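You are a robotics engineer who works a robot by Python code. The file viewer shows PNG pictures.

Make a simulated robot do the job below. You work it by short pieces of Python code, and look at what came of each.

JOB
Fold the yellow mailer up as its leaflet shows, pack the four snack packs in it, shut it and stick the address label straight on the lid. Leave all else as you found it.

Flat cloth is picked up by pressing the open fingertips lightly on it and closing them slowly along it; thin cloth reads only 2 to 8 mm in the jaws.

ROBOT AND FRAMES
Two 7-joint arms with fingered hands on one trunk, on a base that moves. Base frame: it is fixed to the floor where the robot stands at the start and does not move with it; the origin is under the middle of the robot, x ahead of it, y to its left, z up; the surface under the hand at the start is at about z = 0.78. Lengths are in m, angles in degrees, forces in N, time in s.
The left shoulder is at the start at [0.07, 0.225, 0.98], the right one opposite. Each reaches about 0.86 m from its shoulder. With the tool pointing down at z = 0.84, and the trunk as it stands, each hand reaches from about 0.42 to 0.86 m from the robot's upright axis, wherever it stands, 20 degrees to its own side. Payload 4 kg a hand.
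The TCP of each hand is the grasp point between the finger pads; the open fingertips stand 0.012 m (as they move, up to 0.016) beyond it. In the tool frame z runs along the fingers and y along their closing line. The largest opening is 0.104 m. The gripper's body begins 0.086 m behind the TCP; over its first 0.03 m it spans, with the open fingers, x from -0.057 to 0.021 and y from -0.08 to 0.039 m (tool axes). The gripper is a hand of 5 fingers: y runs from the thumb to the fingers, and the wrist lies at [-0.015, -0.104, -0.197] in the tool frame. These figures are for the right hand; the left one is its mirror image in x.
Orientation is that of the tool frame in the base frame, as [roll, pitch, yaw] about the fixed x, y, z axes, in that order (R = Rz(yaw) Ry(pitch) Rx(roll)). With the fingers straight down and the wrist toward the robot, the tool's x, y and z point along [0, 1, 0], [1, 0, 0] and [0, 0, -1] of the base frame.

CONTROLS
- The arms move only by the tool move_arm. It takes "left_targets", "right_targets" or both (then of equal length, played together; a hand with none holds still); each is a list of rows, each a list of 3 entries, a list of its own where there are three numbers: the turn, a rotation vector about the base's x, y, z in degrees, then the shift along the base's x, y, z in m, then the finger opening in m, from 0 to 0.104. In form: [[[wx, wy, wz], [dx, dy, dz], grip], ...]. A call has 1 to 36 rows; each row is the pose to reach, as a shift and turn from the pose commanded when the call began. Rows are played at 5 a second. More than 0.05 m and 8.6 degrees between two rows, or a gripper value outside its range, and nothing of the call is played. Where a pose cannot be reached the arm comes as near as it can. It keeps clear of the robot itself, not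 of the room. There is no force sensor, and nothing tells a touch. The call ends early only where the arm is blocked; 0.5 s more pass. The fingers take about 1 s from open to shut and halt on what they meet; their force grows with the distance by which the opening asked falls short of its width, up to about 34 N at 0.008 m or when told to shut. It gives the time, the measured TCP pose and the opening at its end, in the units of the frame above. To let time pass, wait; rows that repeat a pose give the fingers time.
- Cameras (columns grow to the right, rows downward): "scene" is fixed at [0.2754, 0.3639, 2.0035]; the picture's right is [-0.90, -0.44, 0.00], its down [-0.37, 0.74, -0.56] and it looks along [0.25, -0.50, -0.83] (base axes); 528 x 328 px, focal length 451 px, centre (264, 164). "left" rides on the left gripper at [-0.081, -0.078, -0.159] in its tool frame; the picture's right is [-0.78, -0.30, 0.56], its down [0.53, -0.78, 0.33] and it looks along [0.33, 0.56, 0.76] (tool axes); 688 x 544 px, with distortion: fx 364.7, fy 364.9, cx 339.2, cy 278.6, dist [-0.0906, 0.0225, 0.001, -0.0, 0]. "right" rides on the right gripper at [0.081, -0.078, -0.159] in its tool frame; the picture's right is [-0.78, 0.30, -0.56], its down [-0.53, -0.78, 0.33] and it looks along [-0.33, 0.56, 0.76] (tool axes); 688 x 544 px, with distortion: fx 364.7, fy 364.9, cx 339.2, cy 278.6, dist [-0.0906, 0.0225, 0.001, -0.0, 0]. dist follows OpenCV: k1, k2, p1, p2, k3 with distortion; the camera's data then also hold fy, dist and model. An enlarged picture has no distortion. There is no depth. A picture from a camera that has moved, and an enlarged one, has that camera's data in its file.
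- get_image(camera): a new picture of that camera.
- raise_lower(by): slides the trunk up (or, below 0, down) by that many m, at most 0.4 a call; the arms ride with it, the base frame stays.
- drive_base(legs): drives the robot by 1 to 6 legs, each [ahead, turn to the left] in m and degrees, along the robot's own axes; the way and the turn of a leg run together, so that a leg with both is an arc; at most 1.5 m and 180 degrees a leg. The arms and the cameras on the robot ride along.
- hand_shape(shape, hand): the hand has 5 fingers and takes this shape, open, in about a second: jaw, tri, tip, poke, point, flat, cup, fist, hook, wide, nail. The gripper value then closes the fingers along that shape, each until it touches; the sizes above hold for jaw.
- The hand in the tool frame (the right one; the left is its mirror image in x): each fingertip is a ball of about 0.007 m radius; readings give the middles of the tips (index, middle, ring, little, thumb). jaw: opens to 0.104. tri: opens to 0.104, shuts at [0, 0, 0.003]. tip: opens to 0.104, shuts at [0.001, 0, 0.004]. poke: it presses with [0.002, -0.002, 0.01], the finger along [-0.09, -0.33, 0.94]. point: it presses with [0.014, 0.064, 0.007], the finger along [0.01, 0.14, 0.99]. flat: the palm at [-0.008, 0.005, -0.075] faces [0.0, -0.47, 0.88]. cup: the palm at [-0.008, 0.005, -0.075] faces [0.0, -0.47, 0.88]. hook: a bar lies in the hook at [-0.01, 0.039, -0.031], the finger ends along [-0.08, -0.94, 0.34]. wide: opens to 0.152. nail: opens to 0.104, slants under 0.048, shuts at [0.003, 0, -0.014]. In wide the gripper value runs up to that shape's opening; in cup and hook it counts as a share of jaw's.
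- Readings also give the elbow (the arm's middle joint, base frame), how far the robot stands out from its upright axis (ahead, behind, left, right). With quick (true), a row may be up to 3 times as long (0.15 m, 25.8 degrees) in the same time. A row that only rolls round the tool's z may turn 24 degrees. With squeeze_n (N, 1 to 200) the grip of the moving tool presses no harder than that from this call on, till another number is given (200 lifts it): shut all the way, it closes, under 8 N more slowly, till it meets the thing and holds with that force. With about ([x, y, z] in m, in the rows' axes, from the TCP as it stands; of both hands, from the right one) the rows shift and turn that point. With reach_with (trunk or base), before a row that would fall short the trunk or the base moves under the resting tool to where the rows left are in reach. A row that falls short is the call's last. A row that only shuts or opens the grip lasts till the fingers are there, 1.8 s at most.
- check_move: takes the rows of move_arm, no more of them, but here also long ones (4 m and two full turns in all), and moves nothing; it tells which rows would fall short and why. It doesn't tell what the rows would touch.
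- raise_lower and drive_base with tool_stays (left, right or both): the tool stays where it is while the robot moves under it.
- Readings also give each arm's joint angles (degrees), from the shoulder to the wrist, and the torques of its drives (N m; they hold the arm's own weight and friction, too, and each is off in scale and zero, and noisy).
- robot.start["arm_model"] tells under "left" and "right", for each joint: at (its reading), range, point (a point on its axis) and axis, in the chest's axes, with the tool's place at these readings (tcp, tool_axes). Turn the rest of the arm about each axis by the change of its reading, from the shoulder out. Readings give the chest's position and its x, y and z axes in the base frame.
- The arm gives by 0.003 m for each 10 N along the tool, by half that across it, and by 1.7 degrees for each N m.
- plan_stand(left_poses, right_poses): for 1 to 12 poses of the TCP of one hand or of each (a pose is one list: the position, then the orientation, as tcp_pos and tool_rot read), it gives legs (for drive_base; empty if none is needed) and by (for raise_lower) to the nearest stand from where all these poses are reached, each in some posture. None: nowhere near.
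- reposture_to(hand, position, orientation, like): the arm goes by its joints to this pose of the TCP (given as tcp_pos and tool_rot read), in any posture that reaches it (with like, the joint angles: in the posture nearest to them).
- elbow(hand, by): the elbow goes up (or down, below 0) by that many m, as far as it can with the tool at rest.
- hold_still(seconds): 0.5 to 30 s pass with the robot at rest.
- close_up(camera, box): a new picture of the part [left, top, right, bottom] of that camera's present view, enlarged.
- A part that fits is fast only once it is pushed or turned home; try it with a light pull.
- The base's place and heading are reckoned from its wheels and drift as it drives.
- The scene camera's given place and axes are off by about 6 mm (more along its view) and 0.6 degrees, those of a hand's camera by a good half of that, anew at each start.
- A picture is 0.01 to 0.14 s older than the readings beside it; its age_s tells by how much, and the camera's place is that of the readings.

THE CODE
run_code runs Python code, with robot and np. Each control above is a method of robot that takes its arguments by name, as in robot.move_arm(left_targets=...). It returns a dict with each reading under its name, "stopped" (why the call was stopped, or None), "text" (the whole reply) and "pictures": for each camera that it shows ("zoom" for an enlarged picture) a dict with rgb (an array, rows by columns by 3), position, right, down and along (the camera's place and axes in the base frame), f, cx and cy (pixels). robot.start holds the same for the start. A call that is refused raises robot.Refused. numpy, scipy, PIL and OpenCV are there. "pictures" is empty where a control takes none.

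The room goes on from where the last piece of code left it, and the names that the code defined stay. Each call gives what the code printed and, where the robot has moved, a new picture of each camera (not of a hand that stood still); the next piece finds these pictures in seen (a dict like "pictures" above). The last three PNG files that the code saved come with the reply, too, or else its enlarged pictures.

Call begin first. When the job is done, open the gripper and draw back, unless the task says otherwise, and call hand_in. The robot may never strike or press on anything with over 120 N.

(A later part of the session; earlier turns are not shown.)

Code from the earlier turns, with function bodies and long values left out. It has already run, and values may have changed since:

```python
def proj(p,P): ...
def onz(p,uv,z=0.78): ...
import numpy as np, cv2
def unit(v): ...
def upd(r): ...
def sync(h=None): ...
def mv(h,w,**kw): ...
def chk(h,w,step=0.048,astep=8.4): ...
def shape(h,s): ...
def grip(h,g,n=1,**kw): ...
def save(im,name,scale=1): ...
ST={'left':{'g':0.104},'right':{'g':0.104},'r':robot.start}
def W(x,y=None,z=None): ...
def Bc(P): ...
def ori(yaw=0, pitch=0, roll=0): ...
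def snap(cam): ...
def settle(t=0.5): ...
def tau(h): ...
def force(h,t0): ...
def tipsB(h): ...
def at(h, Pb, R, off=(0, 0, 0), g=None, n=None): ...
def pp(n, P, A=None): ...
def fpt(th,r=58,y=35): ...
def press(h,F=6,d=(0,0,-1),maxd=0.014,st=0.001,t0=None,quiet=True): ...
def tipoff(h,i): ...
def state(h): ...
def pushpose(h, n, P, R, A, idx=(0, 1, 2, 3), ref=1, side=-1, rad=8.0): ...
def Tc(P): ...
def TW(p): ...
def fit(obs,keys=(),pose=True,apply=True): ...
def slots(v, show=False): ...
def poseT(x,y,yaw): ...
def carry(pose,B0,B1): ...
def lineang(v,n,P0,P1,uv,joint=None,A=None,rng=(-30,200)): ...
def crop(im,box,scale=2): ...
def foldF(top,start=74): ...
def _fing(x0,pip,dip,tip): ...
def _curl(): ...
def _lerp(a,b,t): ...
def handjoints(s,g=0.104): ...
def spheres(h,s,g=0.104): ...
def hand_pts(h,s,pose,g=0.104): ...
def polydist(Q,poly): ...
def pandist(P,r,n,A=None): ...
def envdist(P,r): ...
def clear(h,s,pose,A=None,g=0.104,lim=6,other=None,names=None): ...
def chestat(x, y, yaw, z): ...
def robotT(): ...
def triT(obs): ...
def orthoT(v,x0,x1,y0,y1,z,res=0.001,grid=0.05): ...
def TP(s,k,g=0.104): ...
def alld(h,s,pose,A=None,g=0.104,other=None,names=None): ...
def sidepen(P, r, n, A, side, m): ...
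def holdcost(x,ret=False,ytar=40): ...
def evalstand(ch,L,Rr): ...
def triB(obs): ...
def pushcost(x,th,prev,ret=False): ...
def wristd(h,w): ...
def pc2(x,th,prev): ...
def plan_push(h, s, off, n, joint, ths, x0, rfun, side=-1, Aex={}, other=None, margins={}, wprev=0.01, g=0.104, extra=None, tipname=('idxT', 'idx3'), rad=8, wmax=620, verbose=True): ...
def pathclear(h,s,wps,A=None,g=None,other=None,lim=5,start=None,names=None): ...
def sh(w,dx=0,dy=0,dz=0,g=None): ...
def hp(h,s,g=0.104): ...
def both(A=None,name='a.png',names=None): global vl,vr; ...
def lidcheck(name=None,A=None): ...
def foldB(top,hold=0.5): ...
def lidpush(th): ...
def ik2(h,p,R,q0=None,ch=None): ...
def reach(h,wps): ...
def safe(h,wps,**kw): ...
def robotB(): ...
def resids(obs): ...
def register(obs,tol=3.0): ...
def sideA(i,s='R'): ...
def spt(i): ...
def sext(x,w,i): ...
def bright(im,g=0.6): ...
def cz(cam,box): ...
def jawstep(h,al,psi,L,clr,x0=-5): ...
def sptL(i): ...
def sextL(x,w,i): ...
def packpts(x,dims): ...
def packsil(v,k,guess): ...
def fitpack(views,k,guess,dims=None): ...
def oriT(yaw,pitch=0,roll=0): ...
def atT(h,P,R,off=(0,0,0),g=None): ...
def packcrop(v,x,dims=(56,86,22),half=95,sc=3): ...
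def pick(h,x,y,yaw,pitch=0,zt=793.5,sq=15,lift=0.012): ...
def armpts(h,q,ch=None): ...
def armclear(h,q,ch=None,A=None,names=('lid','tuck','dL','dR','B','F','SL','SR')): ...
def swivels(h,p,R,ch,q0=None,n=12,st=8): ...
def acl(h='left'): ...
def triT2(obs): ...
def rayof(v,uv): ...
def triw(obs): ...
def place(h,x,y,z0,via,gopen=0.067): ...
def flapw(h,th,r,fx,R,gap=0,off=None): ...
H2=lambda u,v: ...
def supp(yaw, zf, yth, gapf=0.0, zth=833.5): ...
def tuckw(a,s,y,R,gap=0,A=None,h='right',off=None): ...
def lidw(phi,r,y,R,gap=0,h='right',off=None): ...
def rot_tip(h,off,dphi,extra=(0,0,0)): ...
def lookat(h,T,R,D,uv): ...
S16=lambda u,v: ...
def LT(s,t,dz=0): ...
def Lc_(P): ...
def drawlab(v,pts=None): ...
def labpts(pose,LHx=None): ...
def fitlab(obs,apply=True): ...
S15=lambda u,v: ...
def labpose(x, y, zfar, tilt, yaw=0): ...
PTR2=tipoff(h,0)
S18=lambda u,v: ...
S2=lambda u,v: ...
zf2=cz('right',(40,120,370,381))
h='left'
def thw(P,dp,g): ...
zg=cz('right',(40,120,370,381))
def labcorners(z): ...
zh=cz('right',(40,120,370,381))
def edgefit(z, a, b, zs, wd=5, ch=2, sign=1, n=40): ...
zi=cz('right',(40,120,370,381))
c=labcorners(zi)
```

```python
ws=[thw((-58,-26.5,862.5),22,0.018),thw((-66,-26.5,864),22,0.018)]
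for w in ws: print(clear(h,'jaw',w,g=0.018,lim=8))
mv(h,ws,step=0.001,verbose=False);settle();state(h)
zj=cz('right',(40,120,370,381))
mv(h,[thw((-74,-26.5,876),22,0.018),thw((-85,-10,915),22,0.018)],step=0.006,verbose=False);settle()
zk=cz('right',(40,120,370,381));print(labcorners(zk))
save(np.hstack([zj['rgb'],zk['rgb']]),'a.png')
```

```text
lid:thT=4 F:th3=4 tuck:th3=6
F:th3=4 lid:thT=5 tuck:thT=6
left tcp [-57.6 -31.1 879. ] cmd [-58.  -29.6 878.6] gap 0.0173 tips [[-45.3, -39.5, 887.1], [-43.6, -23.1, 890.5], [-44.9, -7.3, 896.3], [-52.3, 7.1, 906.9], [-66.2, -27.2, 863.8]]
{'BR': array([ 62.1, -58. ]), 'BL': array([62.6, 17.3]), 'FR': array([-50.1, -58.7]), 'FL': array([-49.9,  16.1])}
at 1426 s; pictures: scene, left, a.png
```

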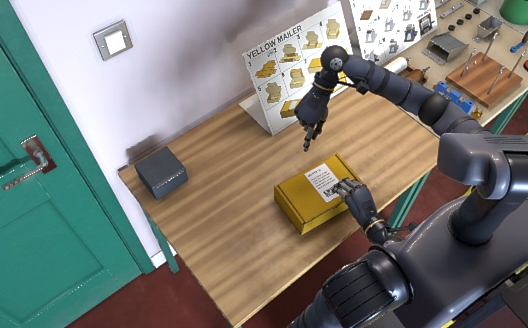

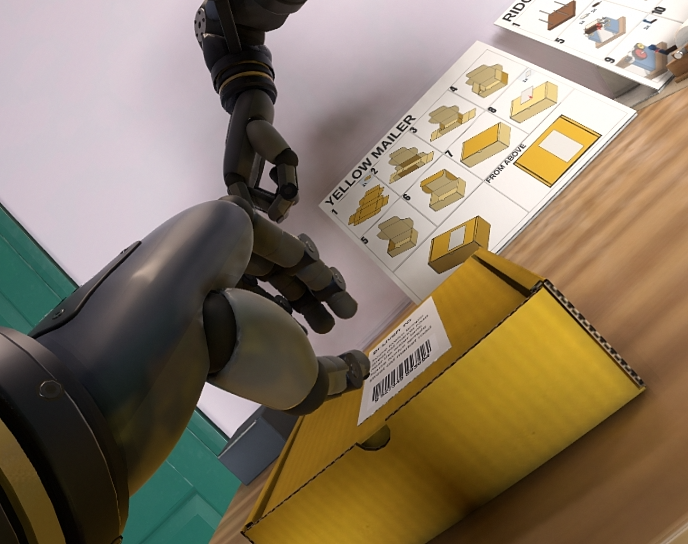

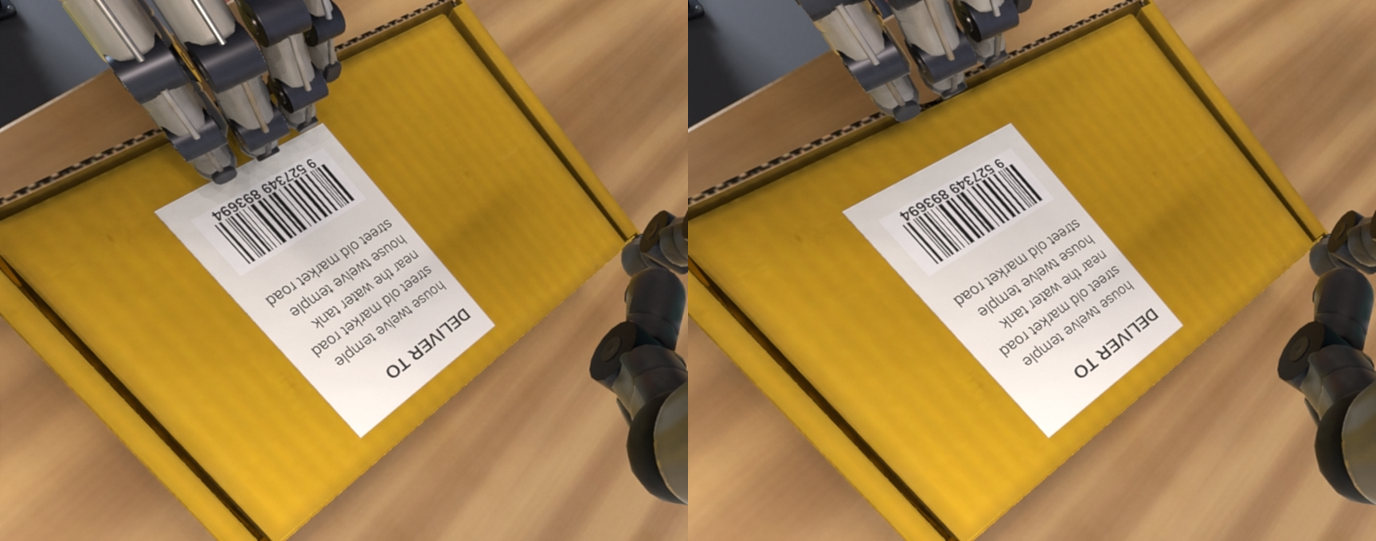

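```python
print('label right',edgefit(zk,(155,211),(361,437),(853,856)),'left',edgefit(zk,(323,123),(495,325),(853,856)))
wl=[at('left',(-70,100,950),ori(-25,40),g=0.04),at('left',(-30,215,945),ori(-55,20))]
print(pathclear('left','jaw',wl,lim=25),reach('left',wl));safe('left',wl,step=0.025,verbose=False);acl()
h='right';Rr=ori(80,12,0)
def lidz(x): return 855.9-(75-x)*0.031
def presslab(x,y,F=8,maxd=0.012,hold=1.5):
    z=lidz(x)+0.7+7
    mv(h,[at(h,(x,y,z+14),Rr,PTR2),at(h,(x,y,z+4),Rr,PTR2)],step=0.012,verbose=False)
    mv(h,[at(h,(x,y,z+2.5),Rr,PTR2)],verbose=False);settle(0.6);t0=tau(h);log=[]
    for i in range(int(maxd/0.0015)):
        mv(h,(ST[h]['p']+[0,0,-0.0015],None),verbose=False);settle();f=force(h,t0);log.append((round(float(tipsB(h)[0][2]),1),round(float(f[2]),1)))
        if f[2]>=F: break
    settle(hold);print((x,y),log,np.round(tipsB(h)[0],1))
    mv(h,[at(h,(x,y,z+14),Rr,PTR2)],step=0.006,verbose=False)
safe(h,[at(h,(20,-15,900),Rr,PTR2)],step=0.02,verbose=False)
presslab(6,-20,F=9,maxd=0.0135)
vl=snap('left');zl=cz('left',(380,120,688,364));save(zl,'a.png',1.6)
```

```text
label right (array([-51.5, -58.7]), array([ 62.4, -58.1]), 0.27) left (array([-51.8,  17.7]), array([62.2, 18.4]), 0.35)
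clear ['X140', '12']
NOT PLAYED left hand would fall short: row 1, 2 (row 1: the arm would meet the robot's body; short by 0.115 m and 24.0 degrees; another posture of the arm reaches the last pose; with reach_with the robot looks for a place from which the rows are in reach)
left fingertips at the last pose, as now bent (base frame): [[0.518, -0.171, 0.919], 
left elbow T [-229.  295.  846.] q [6.2, 15.3, -77.4, 127.2, -72.3, -80.2, 55.5] ('table', 100)
(6, -20) [(860.8, 0.3), (859.5, 1.7), (859.1, 4.2), (859.2, 6.6), (858.5, 7.8), (858.8, 10.5)] [  4.8 -22.3 857.9]
at 1439 s; pictures: scene, right, a.png
```

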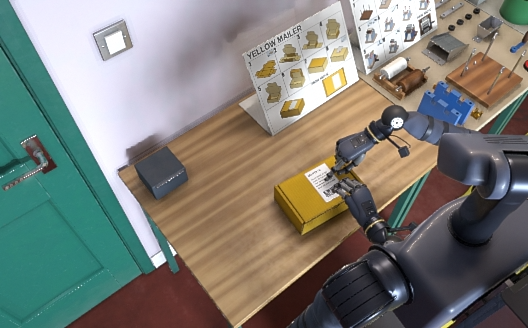

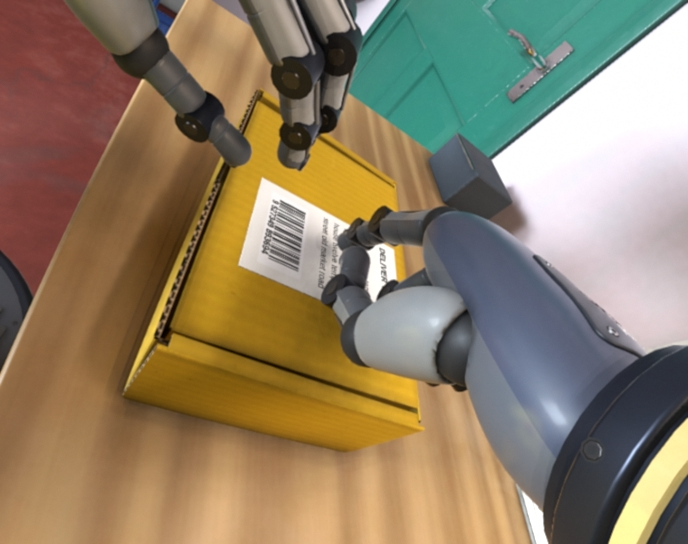

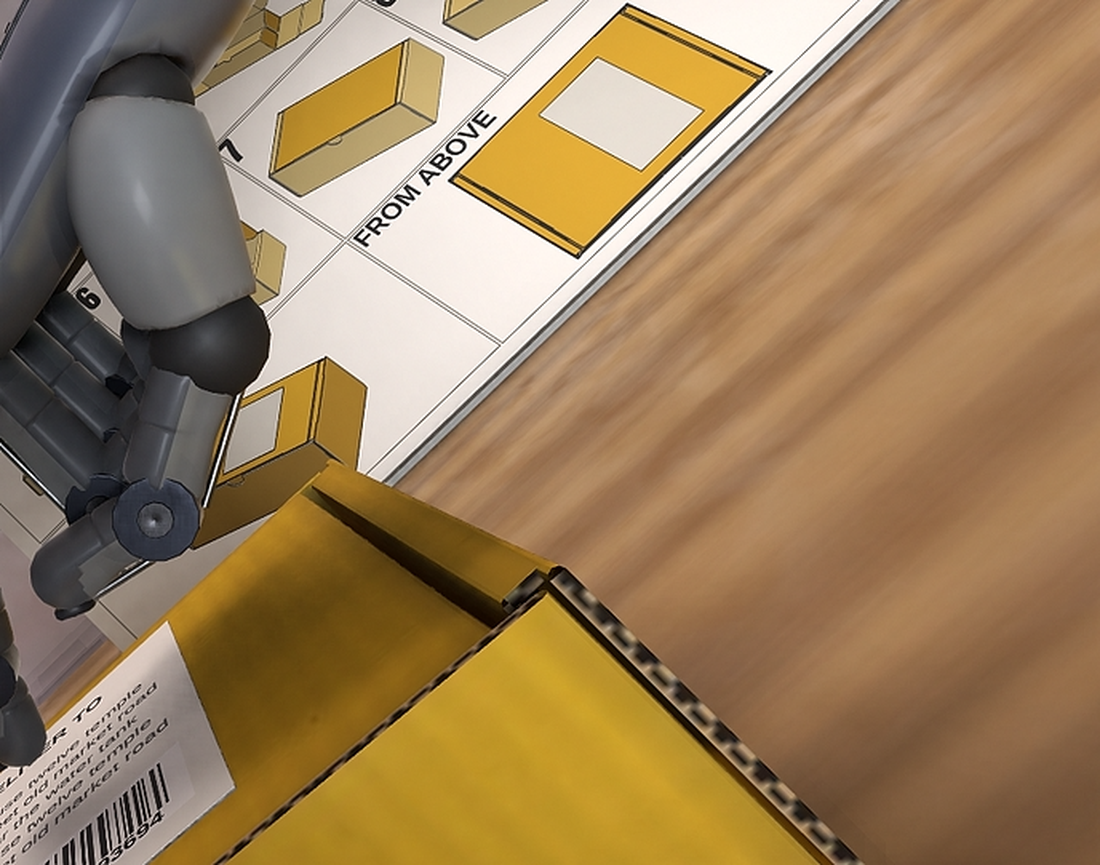

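```python
mv('right',[at('right',(25,-45,900),Rr,PTR2)],step=0.02,verbose=False)
oth=hp('right','point')
for wl in ([at('left',(-50,60,915),ori(-20,50,5),g=0.03),at('left',(-20,160,910),ori(-40,38)),at('left',(0,230,925),ori(-58,22))],):
    print(pathclear('left','jaw',wl,lim=25,other=oth),reach('left',wl));print(chk('left',wl)[:300])
    for w in wl:
        if not safe('left',[w],step=0.02,verbose=False): break
        acl()
state('left')
```

```text
clear ['3', '7', '22']
every row is in reach
left fingertips at the last pose, as now bent (base frame): [[0.55, -0.174, 0.9], [0.567, -0.174, 0.9], [0.584, -0.173, 0.903], [0.599, -0.17, 0.915], [0.557, -0.143, 0.888]]
left elbow T [-185.  422.  910.] q [9.7, 41.0, -72.0, 135.1, -62.1, -64.0, 77.3] ('table', 116)
left elbow T [-166.  534. 1074.] q [19.3, 75.1, -60.1, 132.9, -42.9, -19.3, 99.4] ('table', 148)
left elbow T [-124.  530. 1187.] q [116.3, 77.7, -145.4, 119.8, -26.1, 13.3, 97.9] ('table', 217)
left tcp [  6.9 216.6 896. ] cmd [ -0. 230. 925.] gap 0.0295 tips [[13.7, 194.6, 900.7], [28.2, 204.2, 901.1], [43.1, 213.2, 904.8], [52.5, 223.8, 915.9], [-3.1, 234.5, 884.9]]
at 1445 s; pictures: scene, right, left
```

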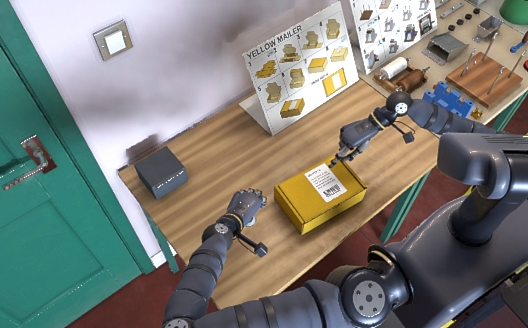

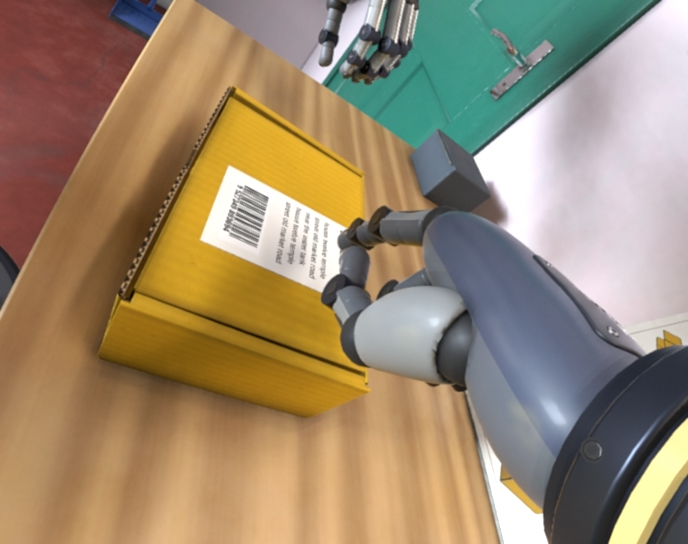

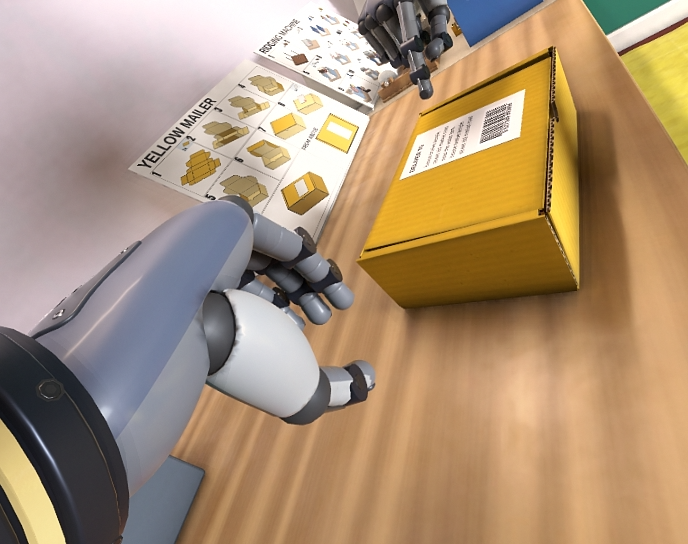

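```python
settle();sync('left')
def lidz(x): return 855.3-(75-x)*0.036
h='right'
for x,y in [(48,-45),(48,4),(6,4),(-38,4),(-38,-45),(6,-45),(-25,-20),(36,-20)]:
    presslab(x,y,F=8,maxd=0.012,hold=1.0)
vl=snap('left');uv=proj(vl,W(0.005,-0.02,0.854));zl=cz('left',(int(uv[0]-120),int(uv[1]-95),int(uv[0]+120),int(uv[1]+95)));save(zl,'a.png',1.6)
```

```text
(48, -45) [(860.6, 1.4), (860.7, 5.9), (860.5, 6.3), (859.6, 8.3)] [ 48.8 -47.4 860.8]
(48, 4) [(860.5, 2.0), (860.4, 3.4), (860.0, 5.8), (860.5, 7.5), (860.4, 7.7), (858.7, 12.4)] [ 46.9   1.8 858. ]
(6, 4) [(859.4, 2.3), (857.5, 3.8), (858.1, 5.0), (859.7, 7.4), (859.1, 7.8), (858.1, 10.6)] [  4.4   2.3 857.8]
(-38, 4) [(858.2, 3.7), (858.2, 5.6), (857.5, 8.1)] [-38.2   0.9 857.3]
(-38, -45) [(857.8, 1.5), (855.8, 3.4), (855.7, 5.5), (858.3, 7.8), (856.6, 10.2)] [-37.8 -46.9 857. ]
(6, -45) [(860.1, 1.9), (858.0, 4.0), (858.0, 4.1), (859.1, 8.0), (857.1, 9.0)] [  4.4 -47.8 857.5]
(-25, -20) [(859.5, 1.5), (859.3, 3.7), (857.7, 4.9), (856.1, 8.3)] [-26.2 -21.7 855.2]
(36, -20) [(860.4, 3.0), (860.1, 5.1), (860.4, 6.5), (860.2, 9.8)] [ 35.4 -23.4 860.4]
at 1524 s; pictures: scene, right, a.png
```

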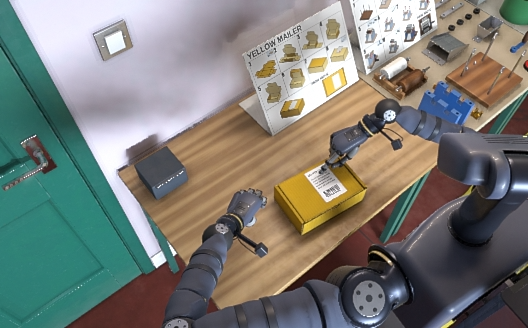

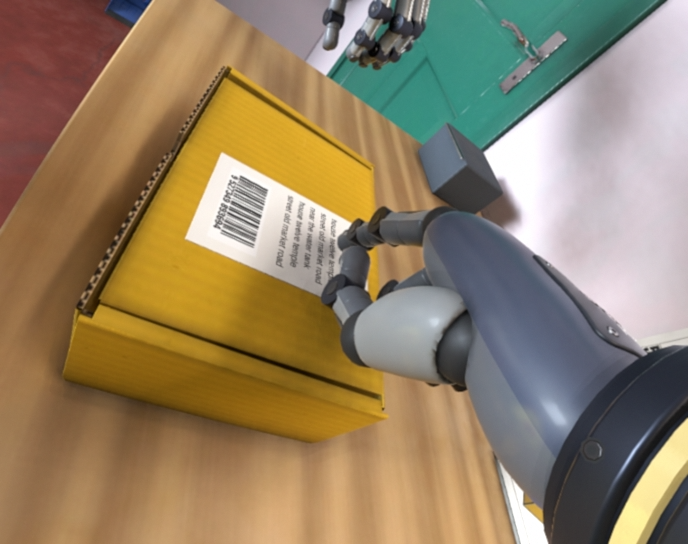

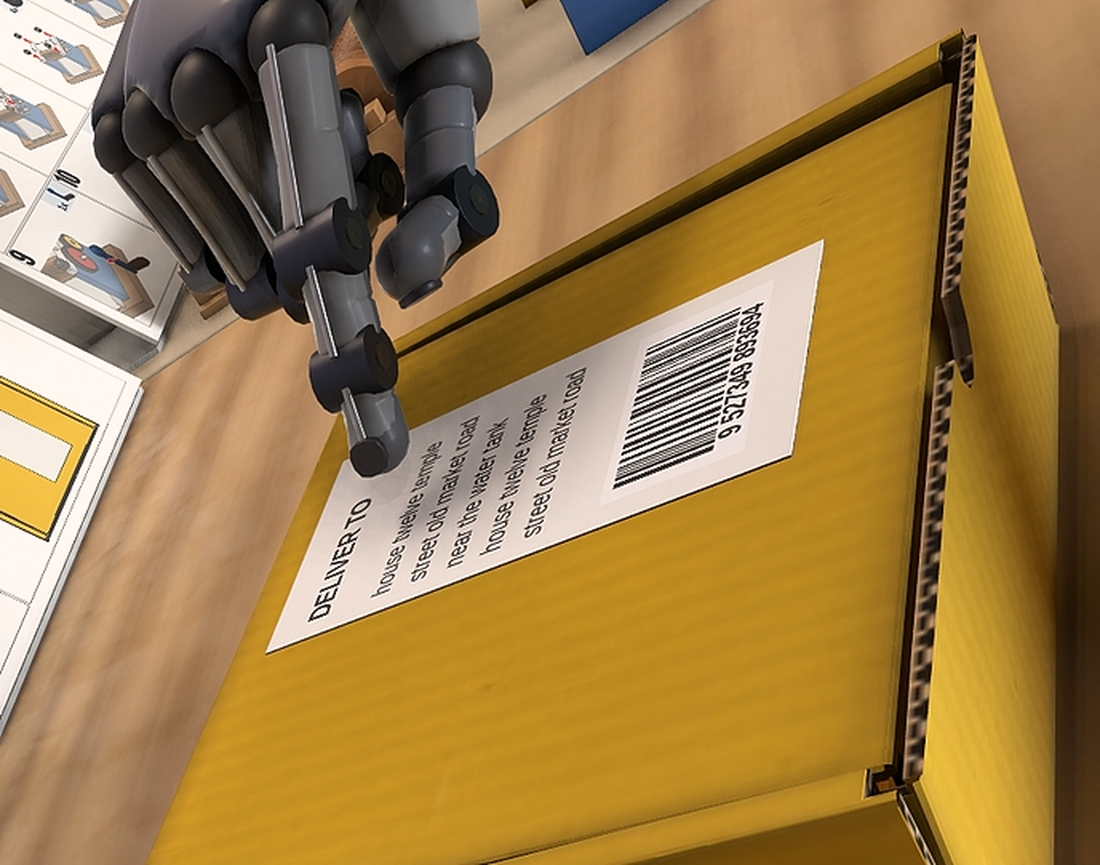

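```python
bx=(int(uv[0]-120),int(uv[1]-95),int(uv[0]+120),int(uv[1]+95))
def chkedges(z):
    return [edgefit(z,S16(268,652),S16(792,456),(856,852),wd=5),edgefit(z,S16(792,456),S16(824,240),(852,852),wd=6),edgefit(z,S16(912,770),S16(945,380),(856,856),wd=6,ch=0)]
z0=zl;print(chkedges(z0))
x,y=10,-20;z=lidz(x)+7.7
mv(h,[at(h,(x,y,z+14),Rr,PTR2),at(h,(x,y,z-3),Rr,PTR2)],step=0.004,verbose=False);settle()
mv(h,[at(h,(x-9,y,z-3.3),Rr,PTR2)],step=0.001,verbose=False);settle();print(tipsB(h)[0])
mv(h,[at(h,(x-9,y,z+14),Rr,PTR2),at(h,(36,-20,lidz(36)+21.7),Rr,PTR2)],step=0.006,verbose=False);settle()
z1=cz('left',bx);print(chkedges(z1))
save(np.hstack([z0['rgb'],z1['rgb']]),'a.png')
```

```text
[(array([61.1, 18.8]), array([-52.1,  18.2]), -179.73), (array([-52.2,  18.8]), array([-51.8, -57.6]), -89.71), (array([-76.7, 115. ]), array([-78.6,  22.4]), -91.19)]
[  0.3 -23.5 858.7]
[(array([61.1, 18.8]), array([-52.1,  18.3]), -179.73), (array([-52.2,  19. ]), array([-51.9, -57.3]), -89.72), (array([-76.7, 115.1]), array([-78.3,  22.2]), -91.01)]
at 1533 s; pictures: scene, a.png
```

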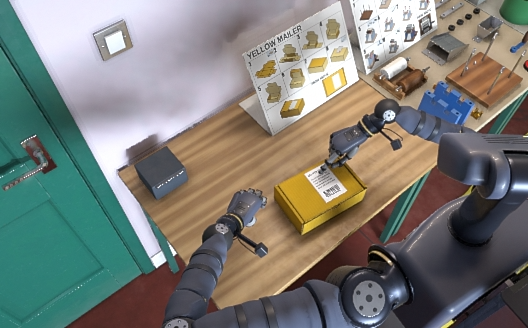

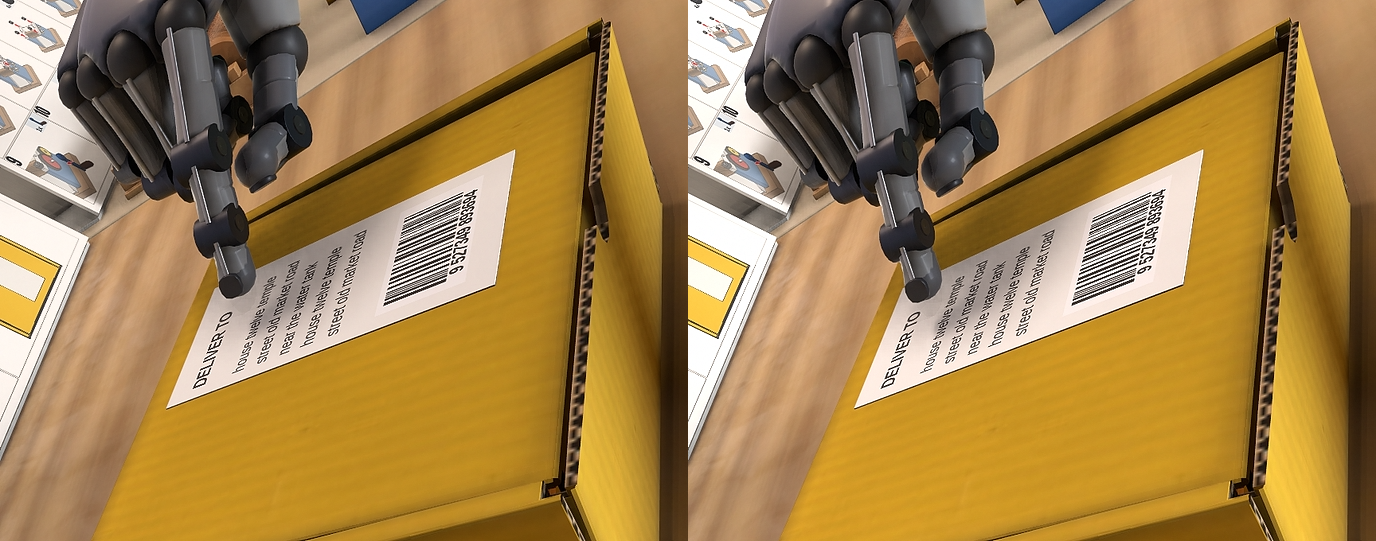

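```python
presslab(5,-19,F=15,maxd=0.015,hold=3)
for y in (-44,-18,8):
    z0_=lidz(52)+7.7;z1_=lidz(-42)+7.7
    mv(h,[at(h,(52,y,z0_+14),Rr,PTR2)],step=0.015,verbose=False)
    mv(h,[at(h,(52,y,z0_-4.5),Rr,PTR2)],step=0.004,verbose=False)
    mv(h,[at(h,(-42,y,z1_-4.5),Rr,PTR2)],step=0.004,verbose=False)
    mv(h,[at(h,(-42,y,z1_+16),Rr,PTR2)],step=0.006,verbose=False)
    zz=cz('left',bx);print(chkedges(zz))
mv(h,[at(h,(30,-60,940),Rr,PTR2)],step=0.02,verbose=False);settle()
z1=cz('left',bx);print(chkedges(z1));save(z1,'a.png',1.6)
```

```text
(5, -19) [(858.5, 1.2), (858.4, 2.4), (858.0, 4.4), (859.0, 6.3), (858.6, 8.4), (856.5, 10.6), (857.2, 11.9), (857.3, 14.9), (856.7, 16.8)] [  4.2 -21.  858.3]
[(array([61. , 18.9]), array([-52.2,  18.4]), -179.74), (array([-52.2,  18.6]), array([-52. , -57.7]), -89.82), (array([-76.1, 114.4]), array([-78.4,  21.9]), -91.41)]
[(array([61.1, 18.9]), array([-52.1,  18.4]), -179.75), (array([-52.3,  18.8]), array([-52.1, -57.4]), -89.83), (array([-76.4, 114.8]), array([-76.5,  20.1]), -90.06)]
[(array([61.2, 18.8]), array([-52.1,  18.3]), -179.77), (array([-52.4,  19. ]), array([-52.2, -57.3]), -89.81), (array([-76.5, 114.9]), array([-76.5,  20.1]), -90.02)]
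[(array([61.1, 18.9]), array([-52.1,  18.4]), -179.76), (array([-52.4,  19.1]), array([-52.1, -57.2]), -89.76), (array([-76.4, 114.9]), array([-76.6,  20.4]), -90.12)]
at 1581 s; pictures: scene, right, a.png
```

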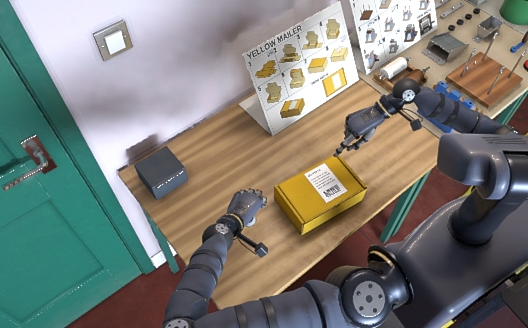

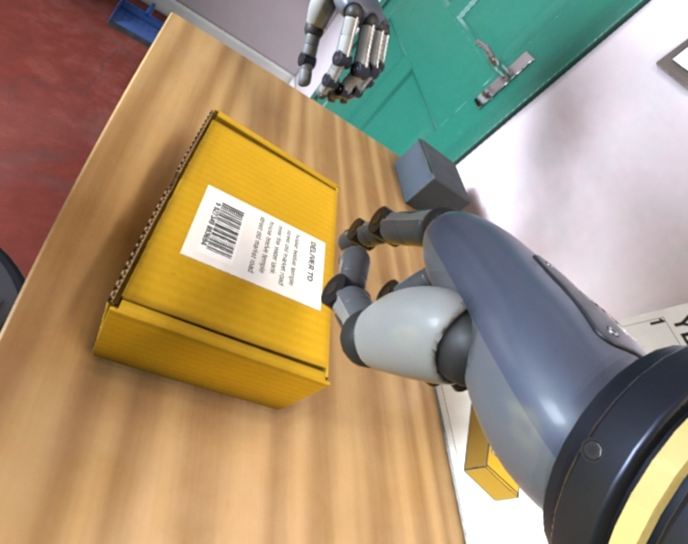

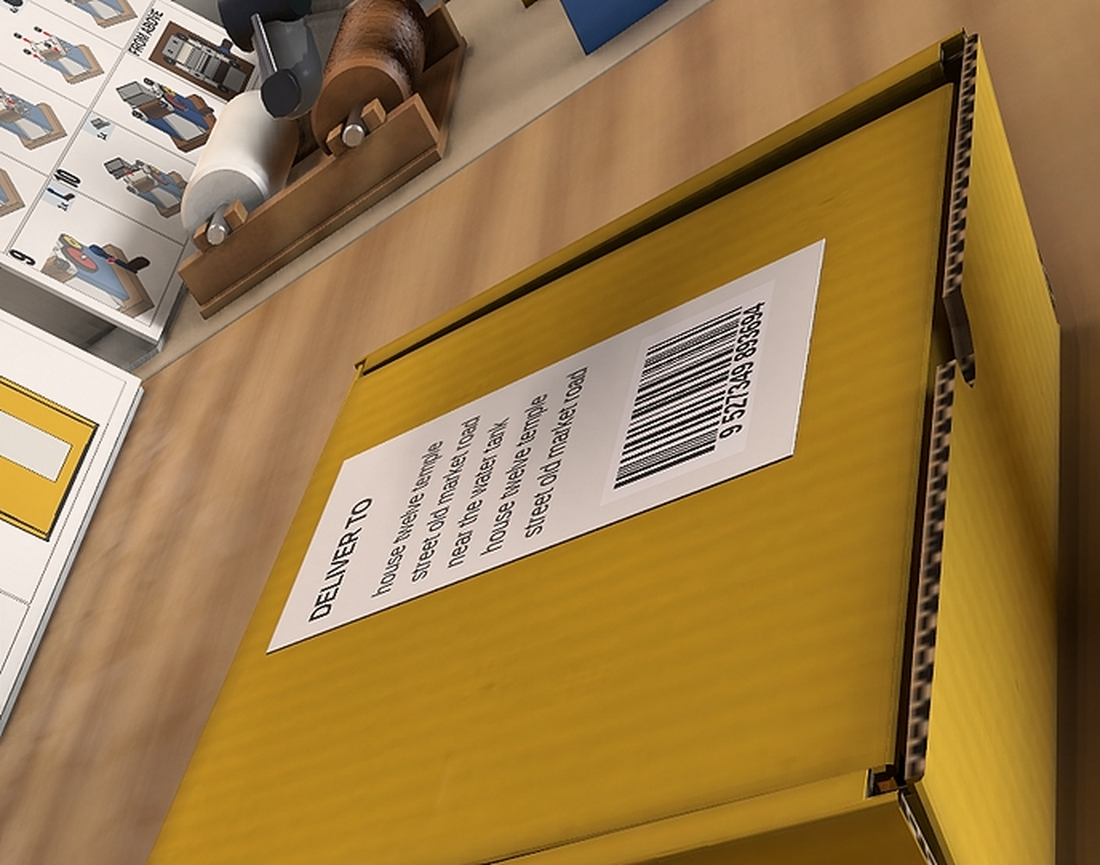

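```python
r=upd(robot.raise_lower(by=0.12));print(r['stopped']);settle();sync()
shape('right','jaw');grip('left',0.104,verbose=False,squeeze_n=200)
safe('right',[at('right',(10,-190,1060),ori(60,10),g=0.104)],step=0.025,verbose=False)
r=upd(robot.drive_base(legs=[[-0.15,0]]));print(r['stopped']);settle(10);sync();state('left');state('right')
both(names=['F','lid','SL','SR'])
vs=snap('scene');s0=robot.start['pictures']['scene']['rgb']
save(np.vstack([cv2.resize(np.ascontiguousarray(s0),None,fx=2,fy=2,interpolation=cv2.INTER_CUBIC),cv2.resize(np.ascontiguousarray(vs['rgb']),None,fx=2,fy=2,interpolation=cv2.INTER_CUBIC)]),'b.png')
zs=cz('scene',(255,140,385,245));save(zs,'c.png',2)
```

```text
None
None
left tcp [-141.1  220.8 1016.9] cmd [-141.1  220.8 1016.9] gap 0.1017 tips [[-115.7, 170.6, 1036.1], [-102.0, 179.3, 1034.7], [-87.7, 190.1, 1039.1], [-81.0, 204.5, 1056.1], [-170.3, 267.0, 992.6]]
right tcp [-135.5 -186.6 1061.3] cmd [-135.5 -186.6 1061.3] gap 0.1036 tips [[-111.7, -133.5, 1068.3], [-96.9, -140.5, 1068.3], [-82.3, -149.8, 1072.1], [-73.1, -164.6, 1087.3], [-164.7, -237.3, 1049.0]]
at 1599 s; pictures: scene, right, left, a.png, b.png, c.png
```

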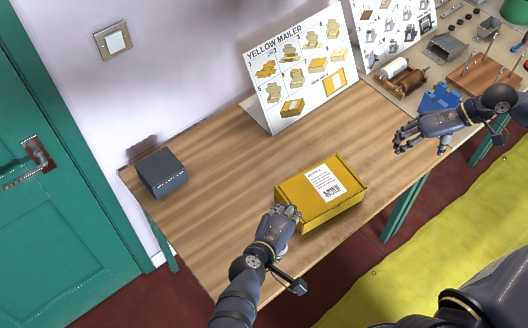

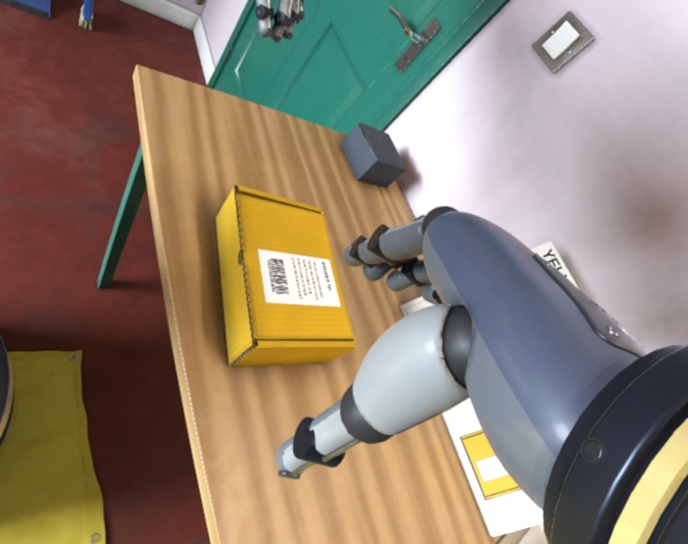

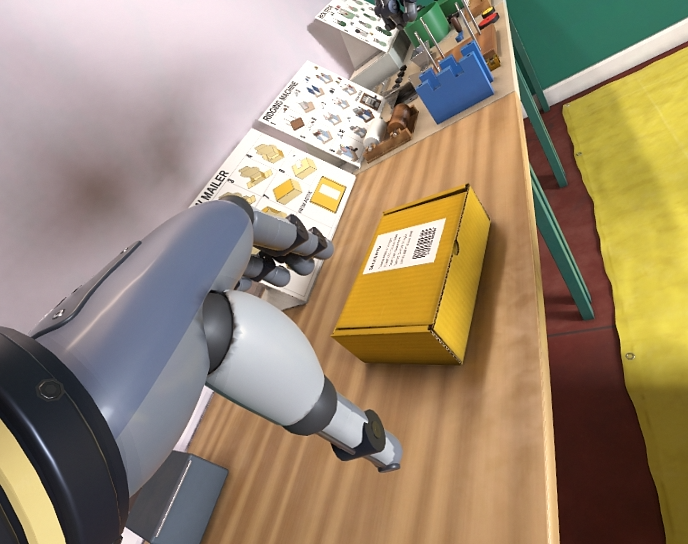

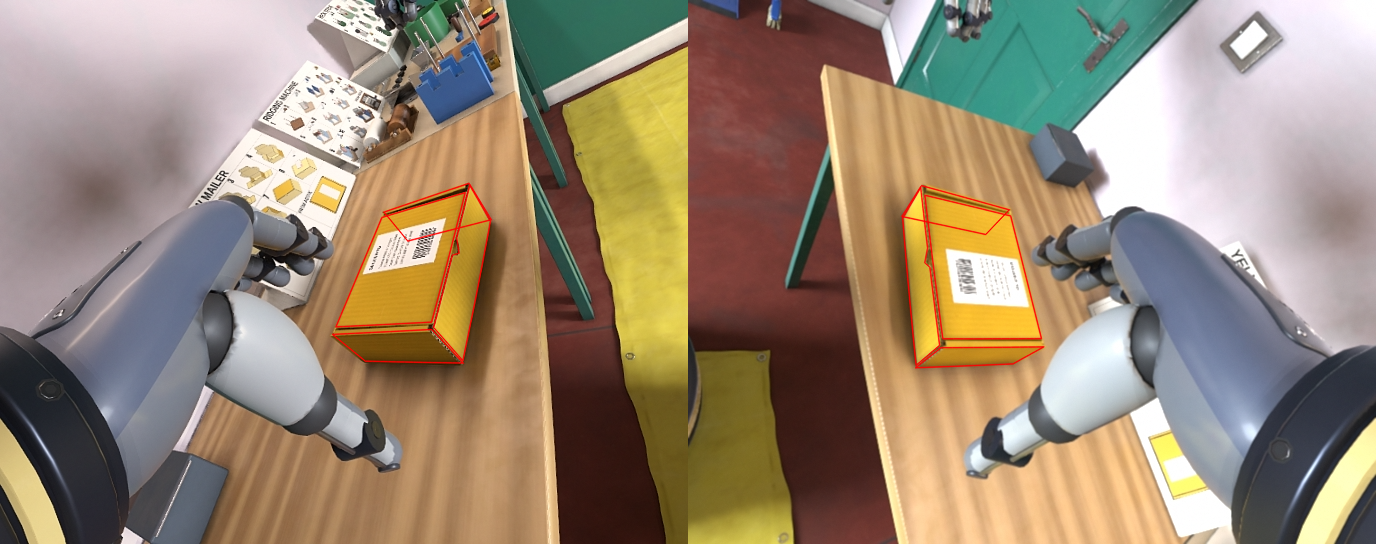

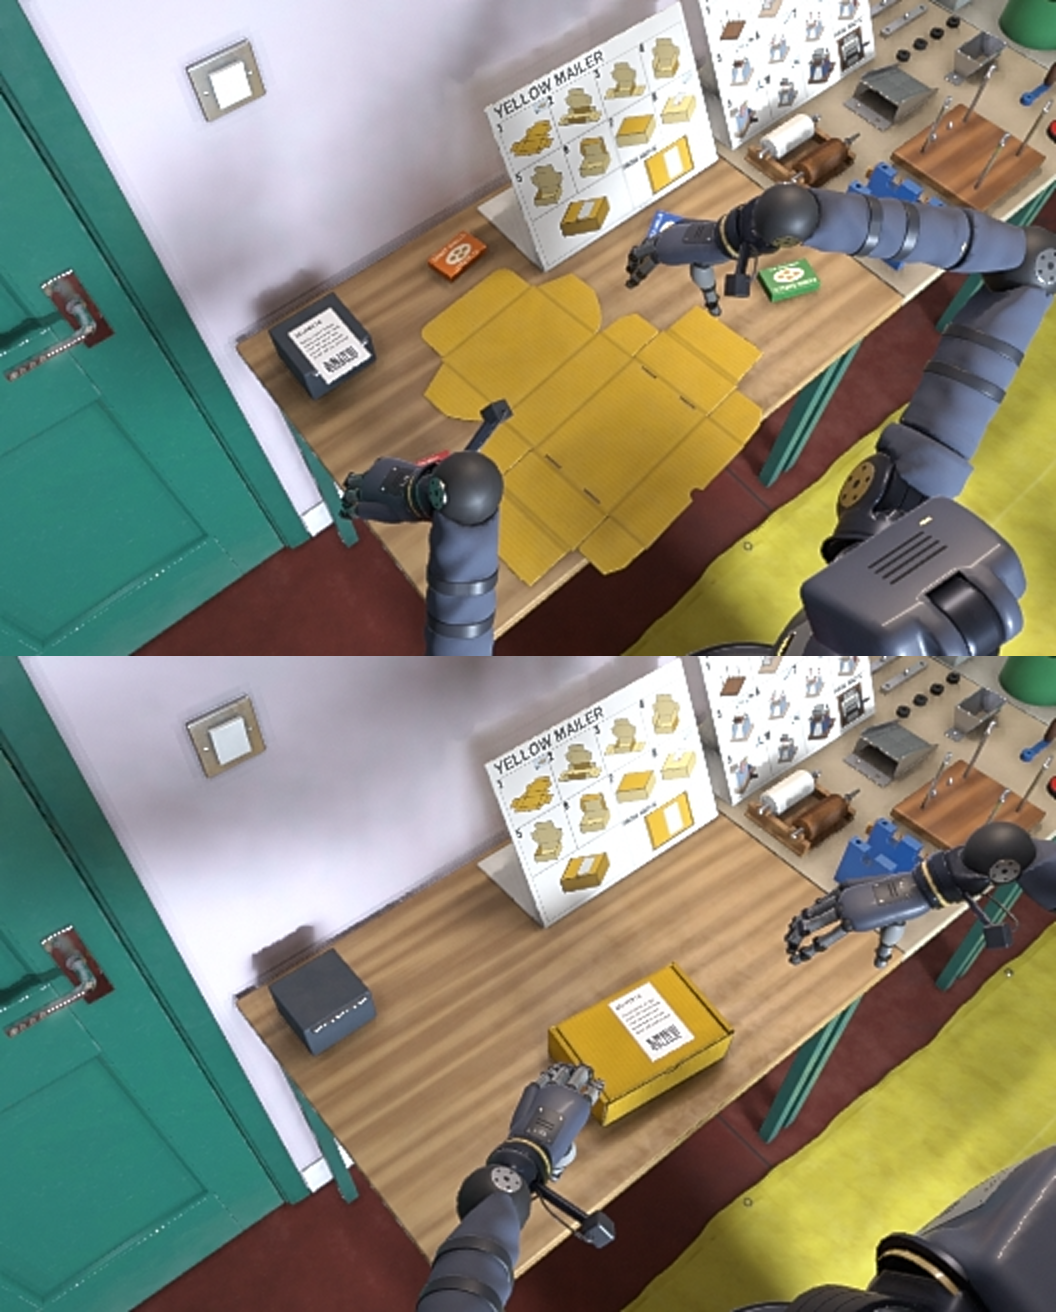

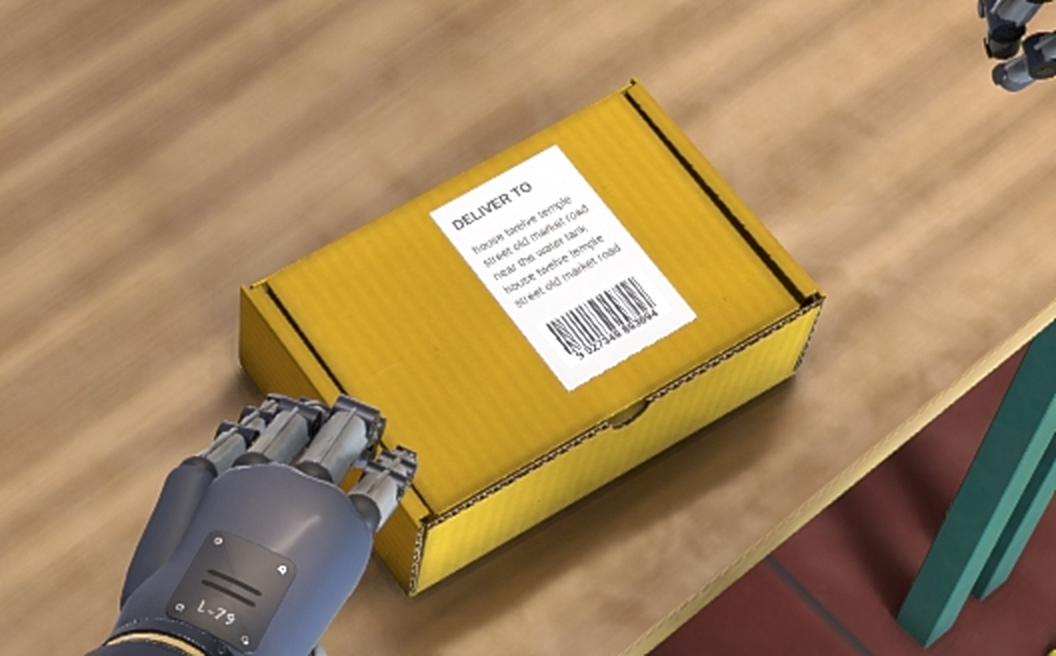

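Request:
hand_in()

```text
Handed in.
```

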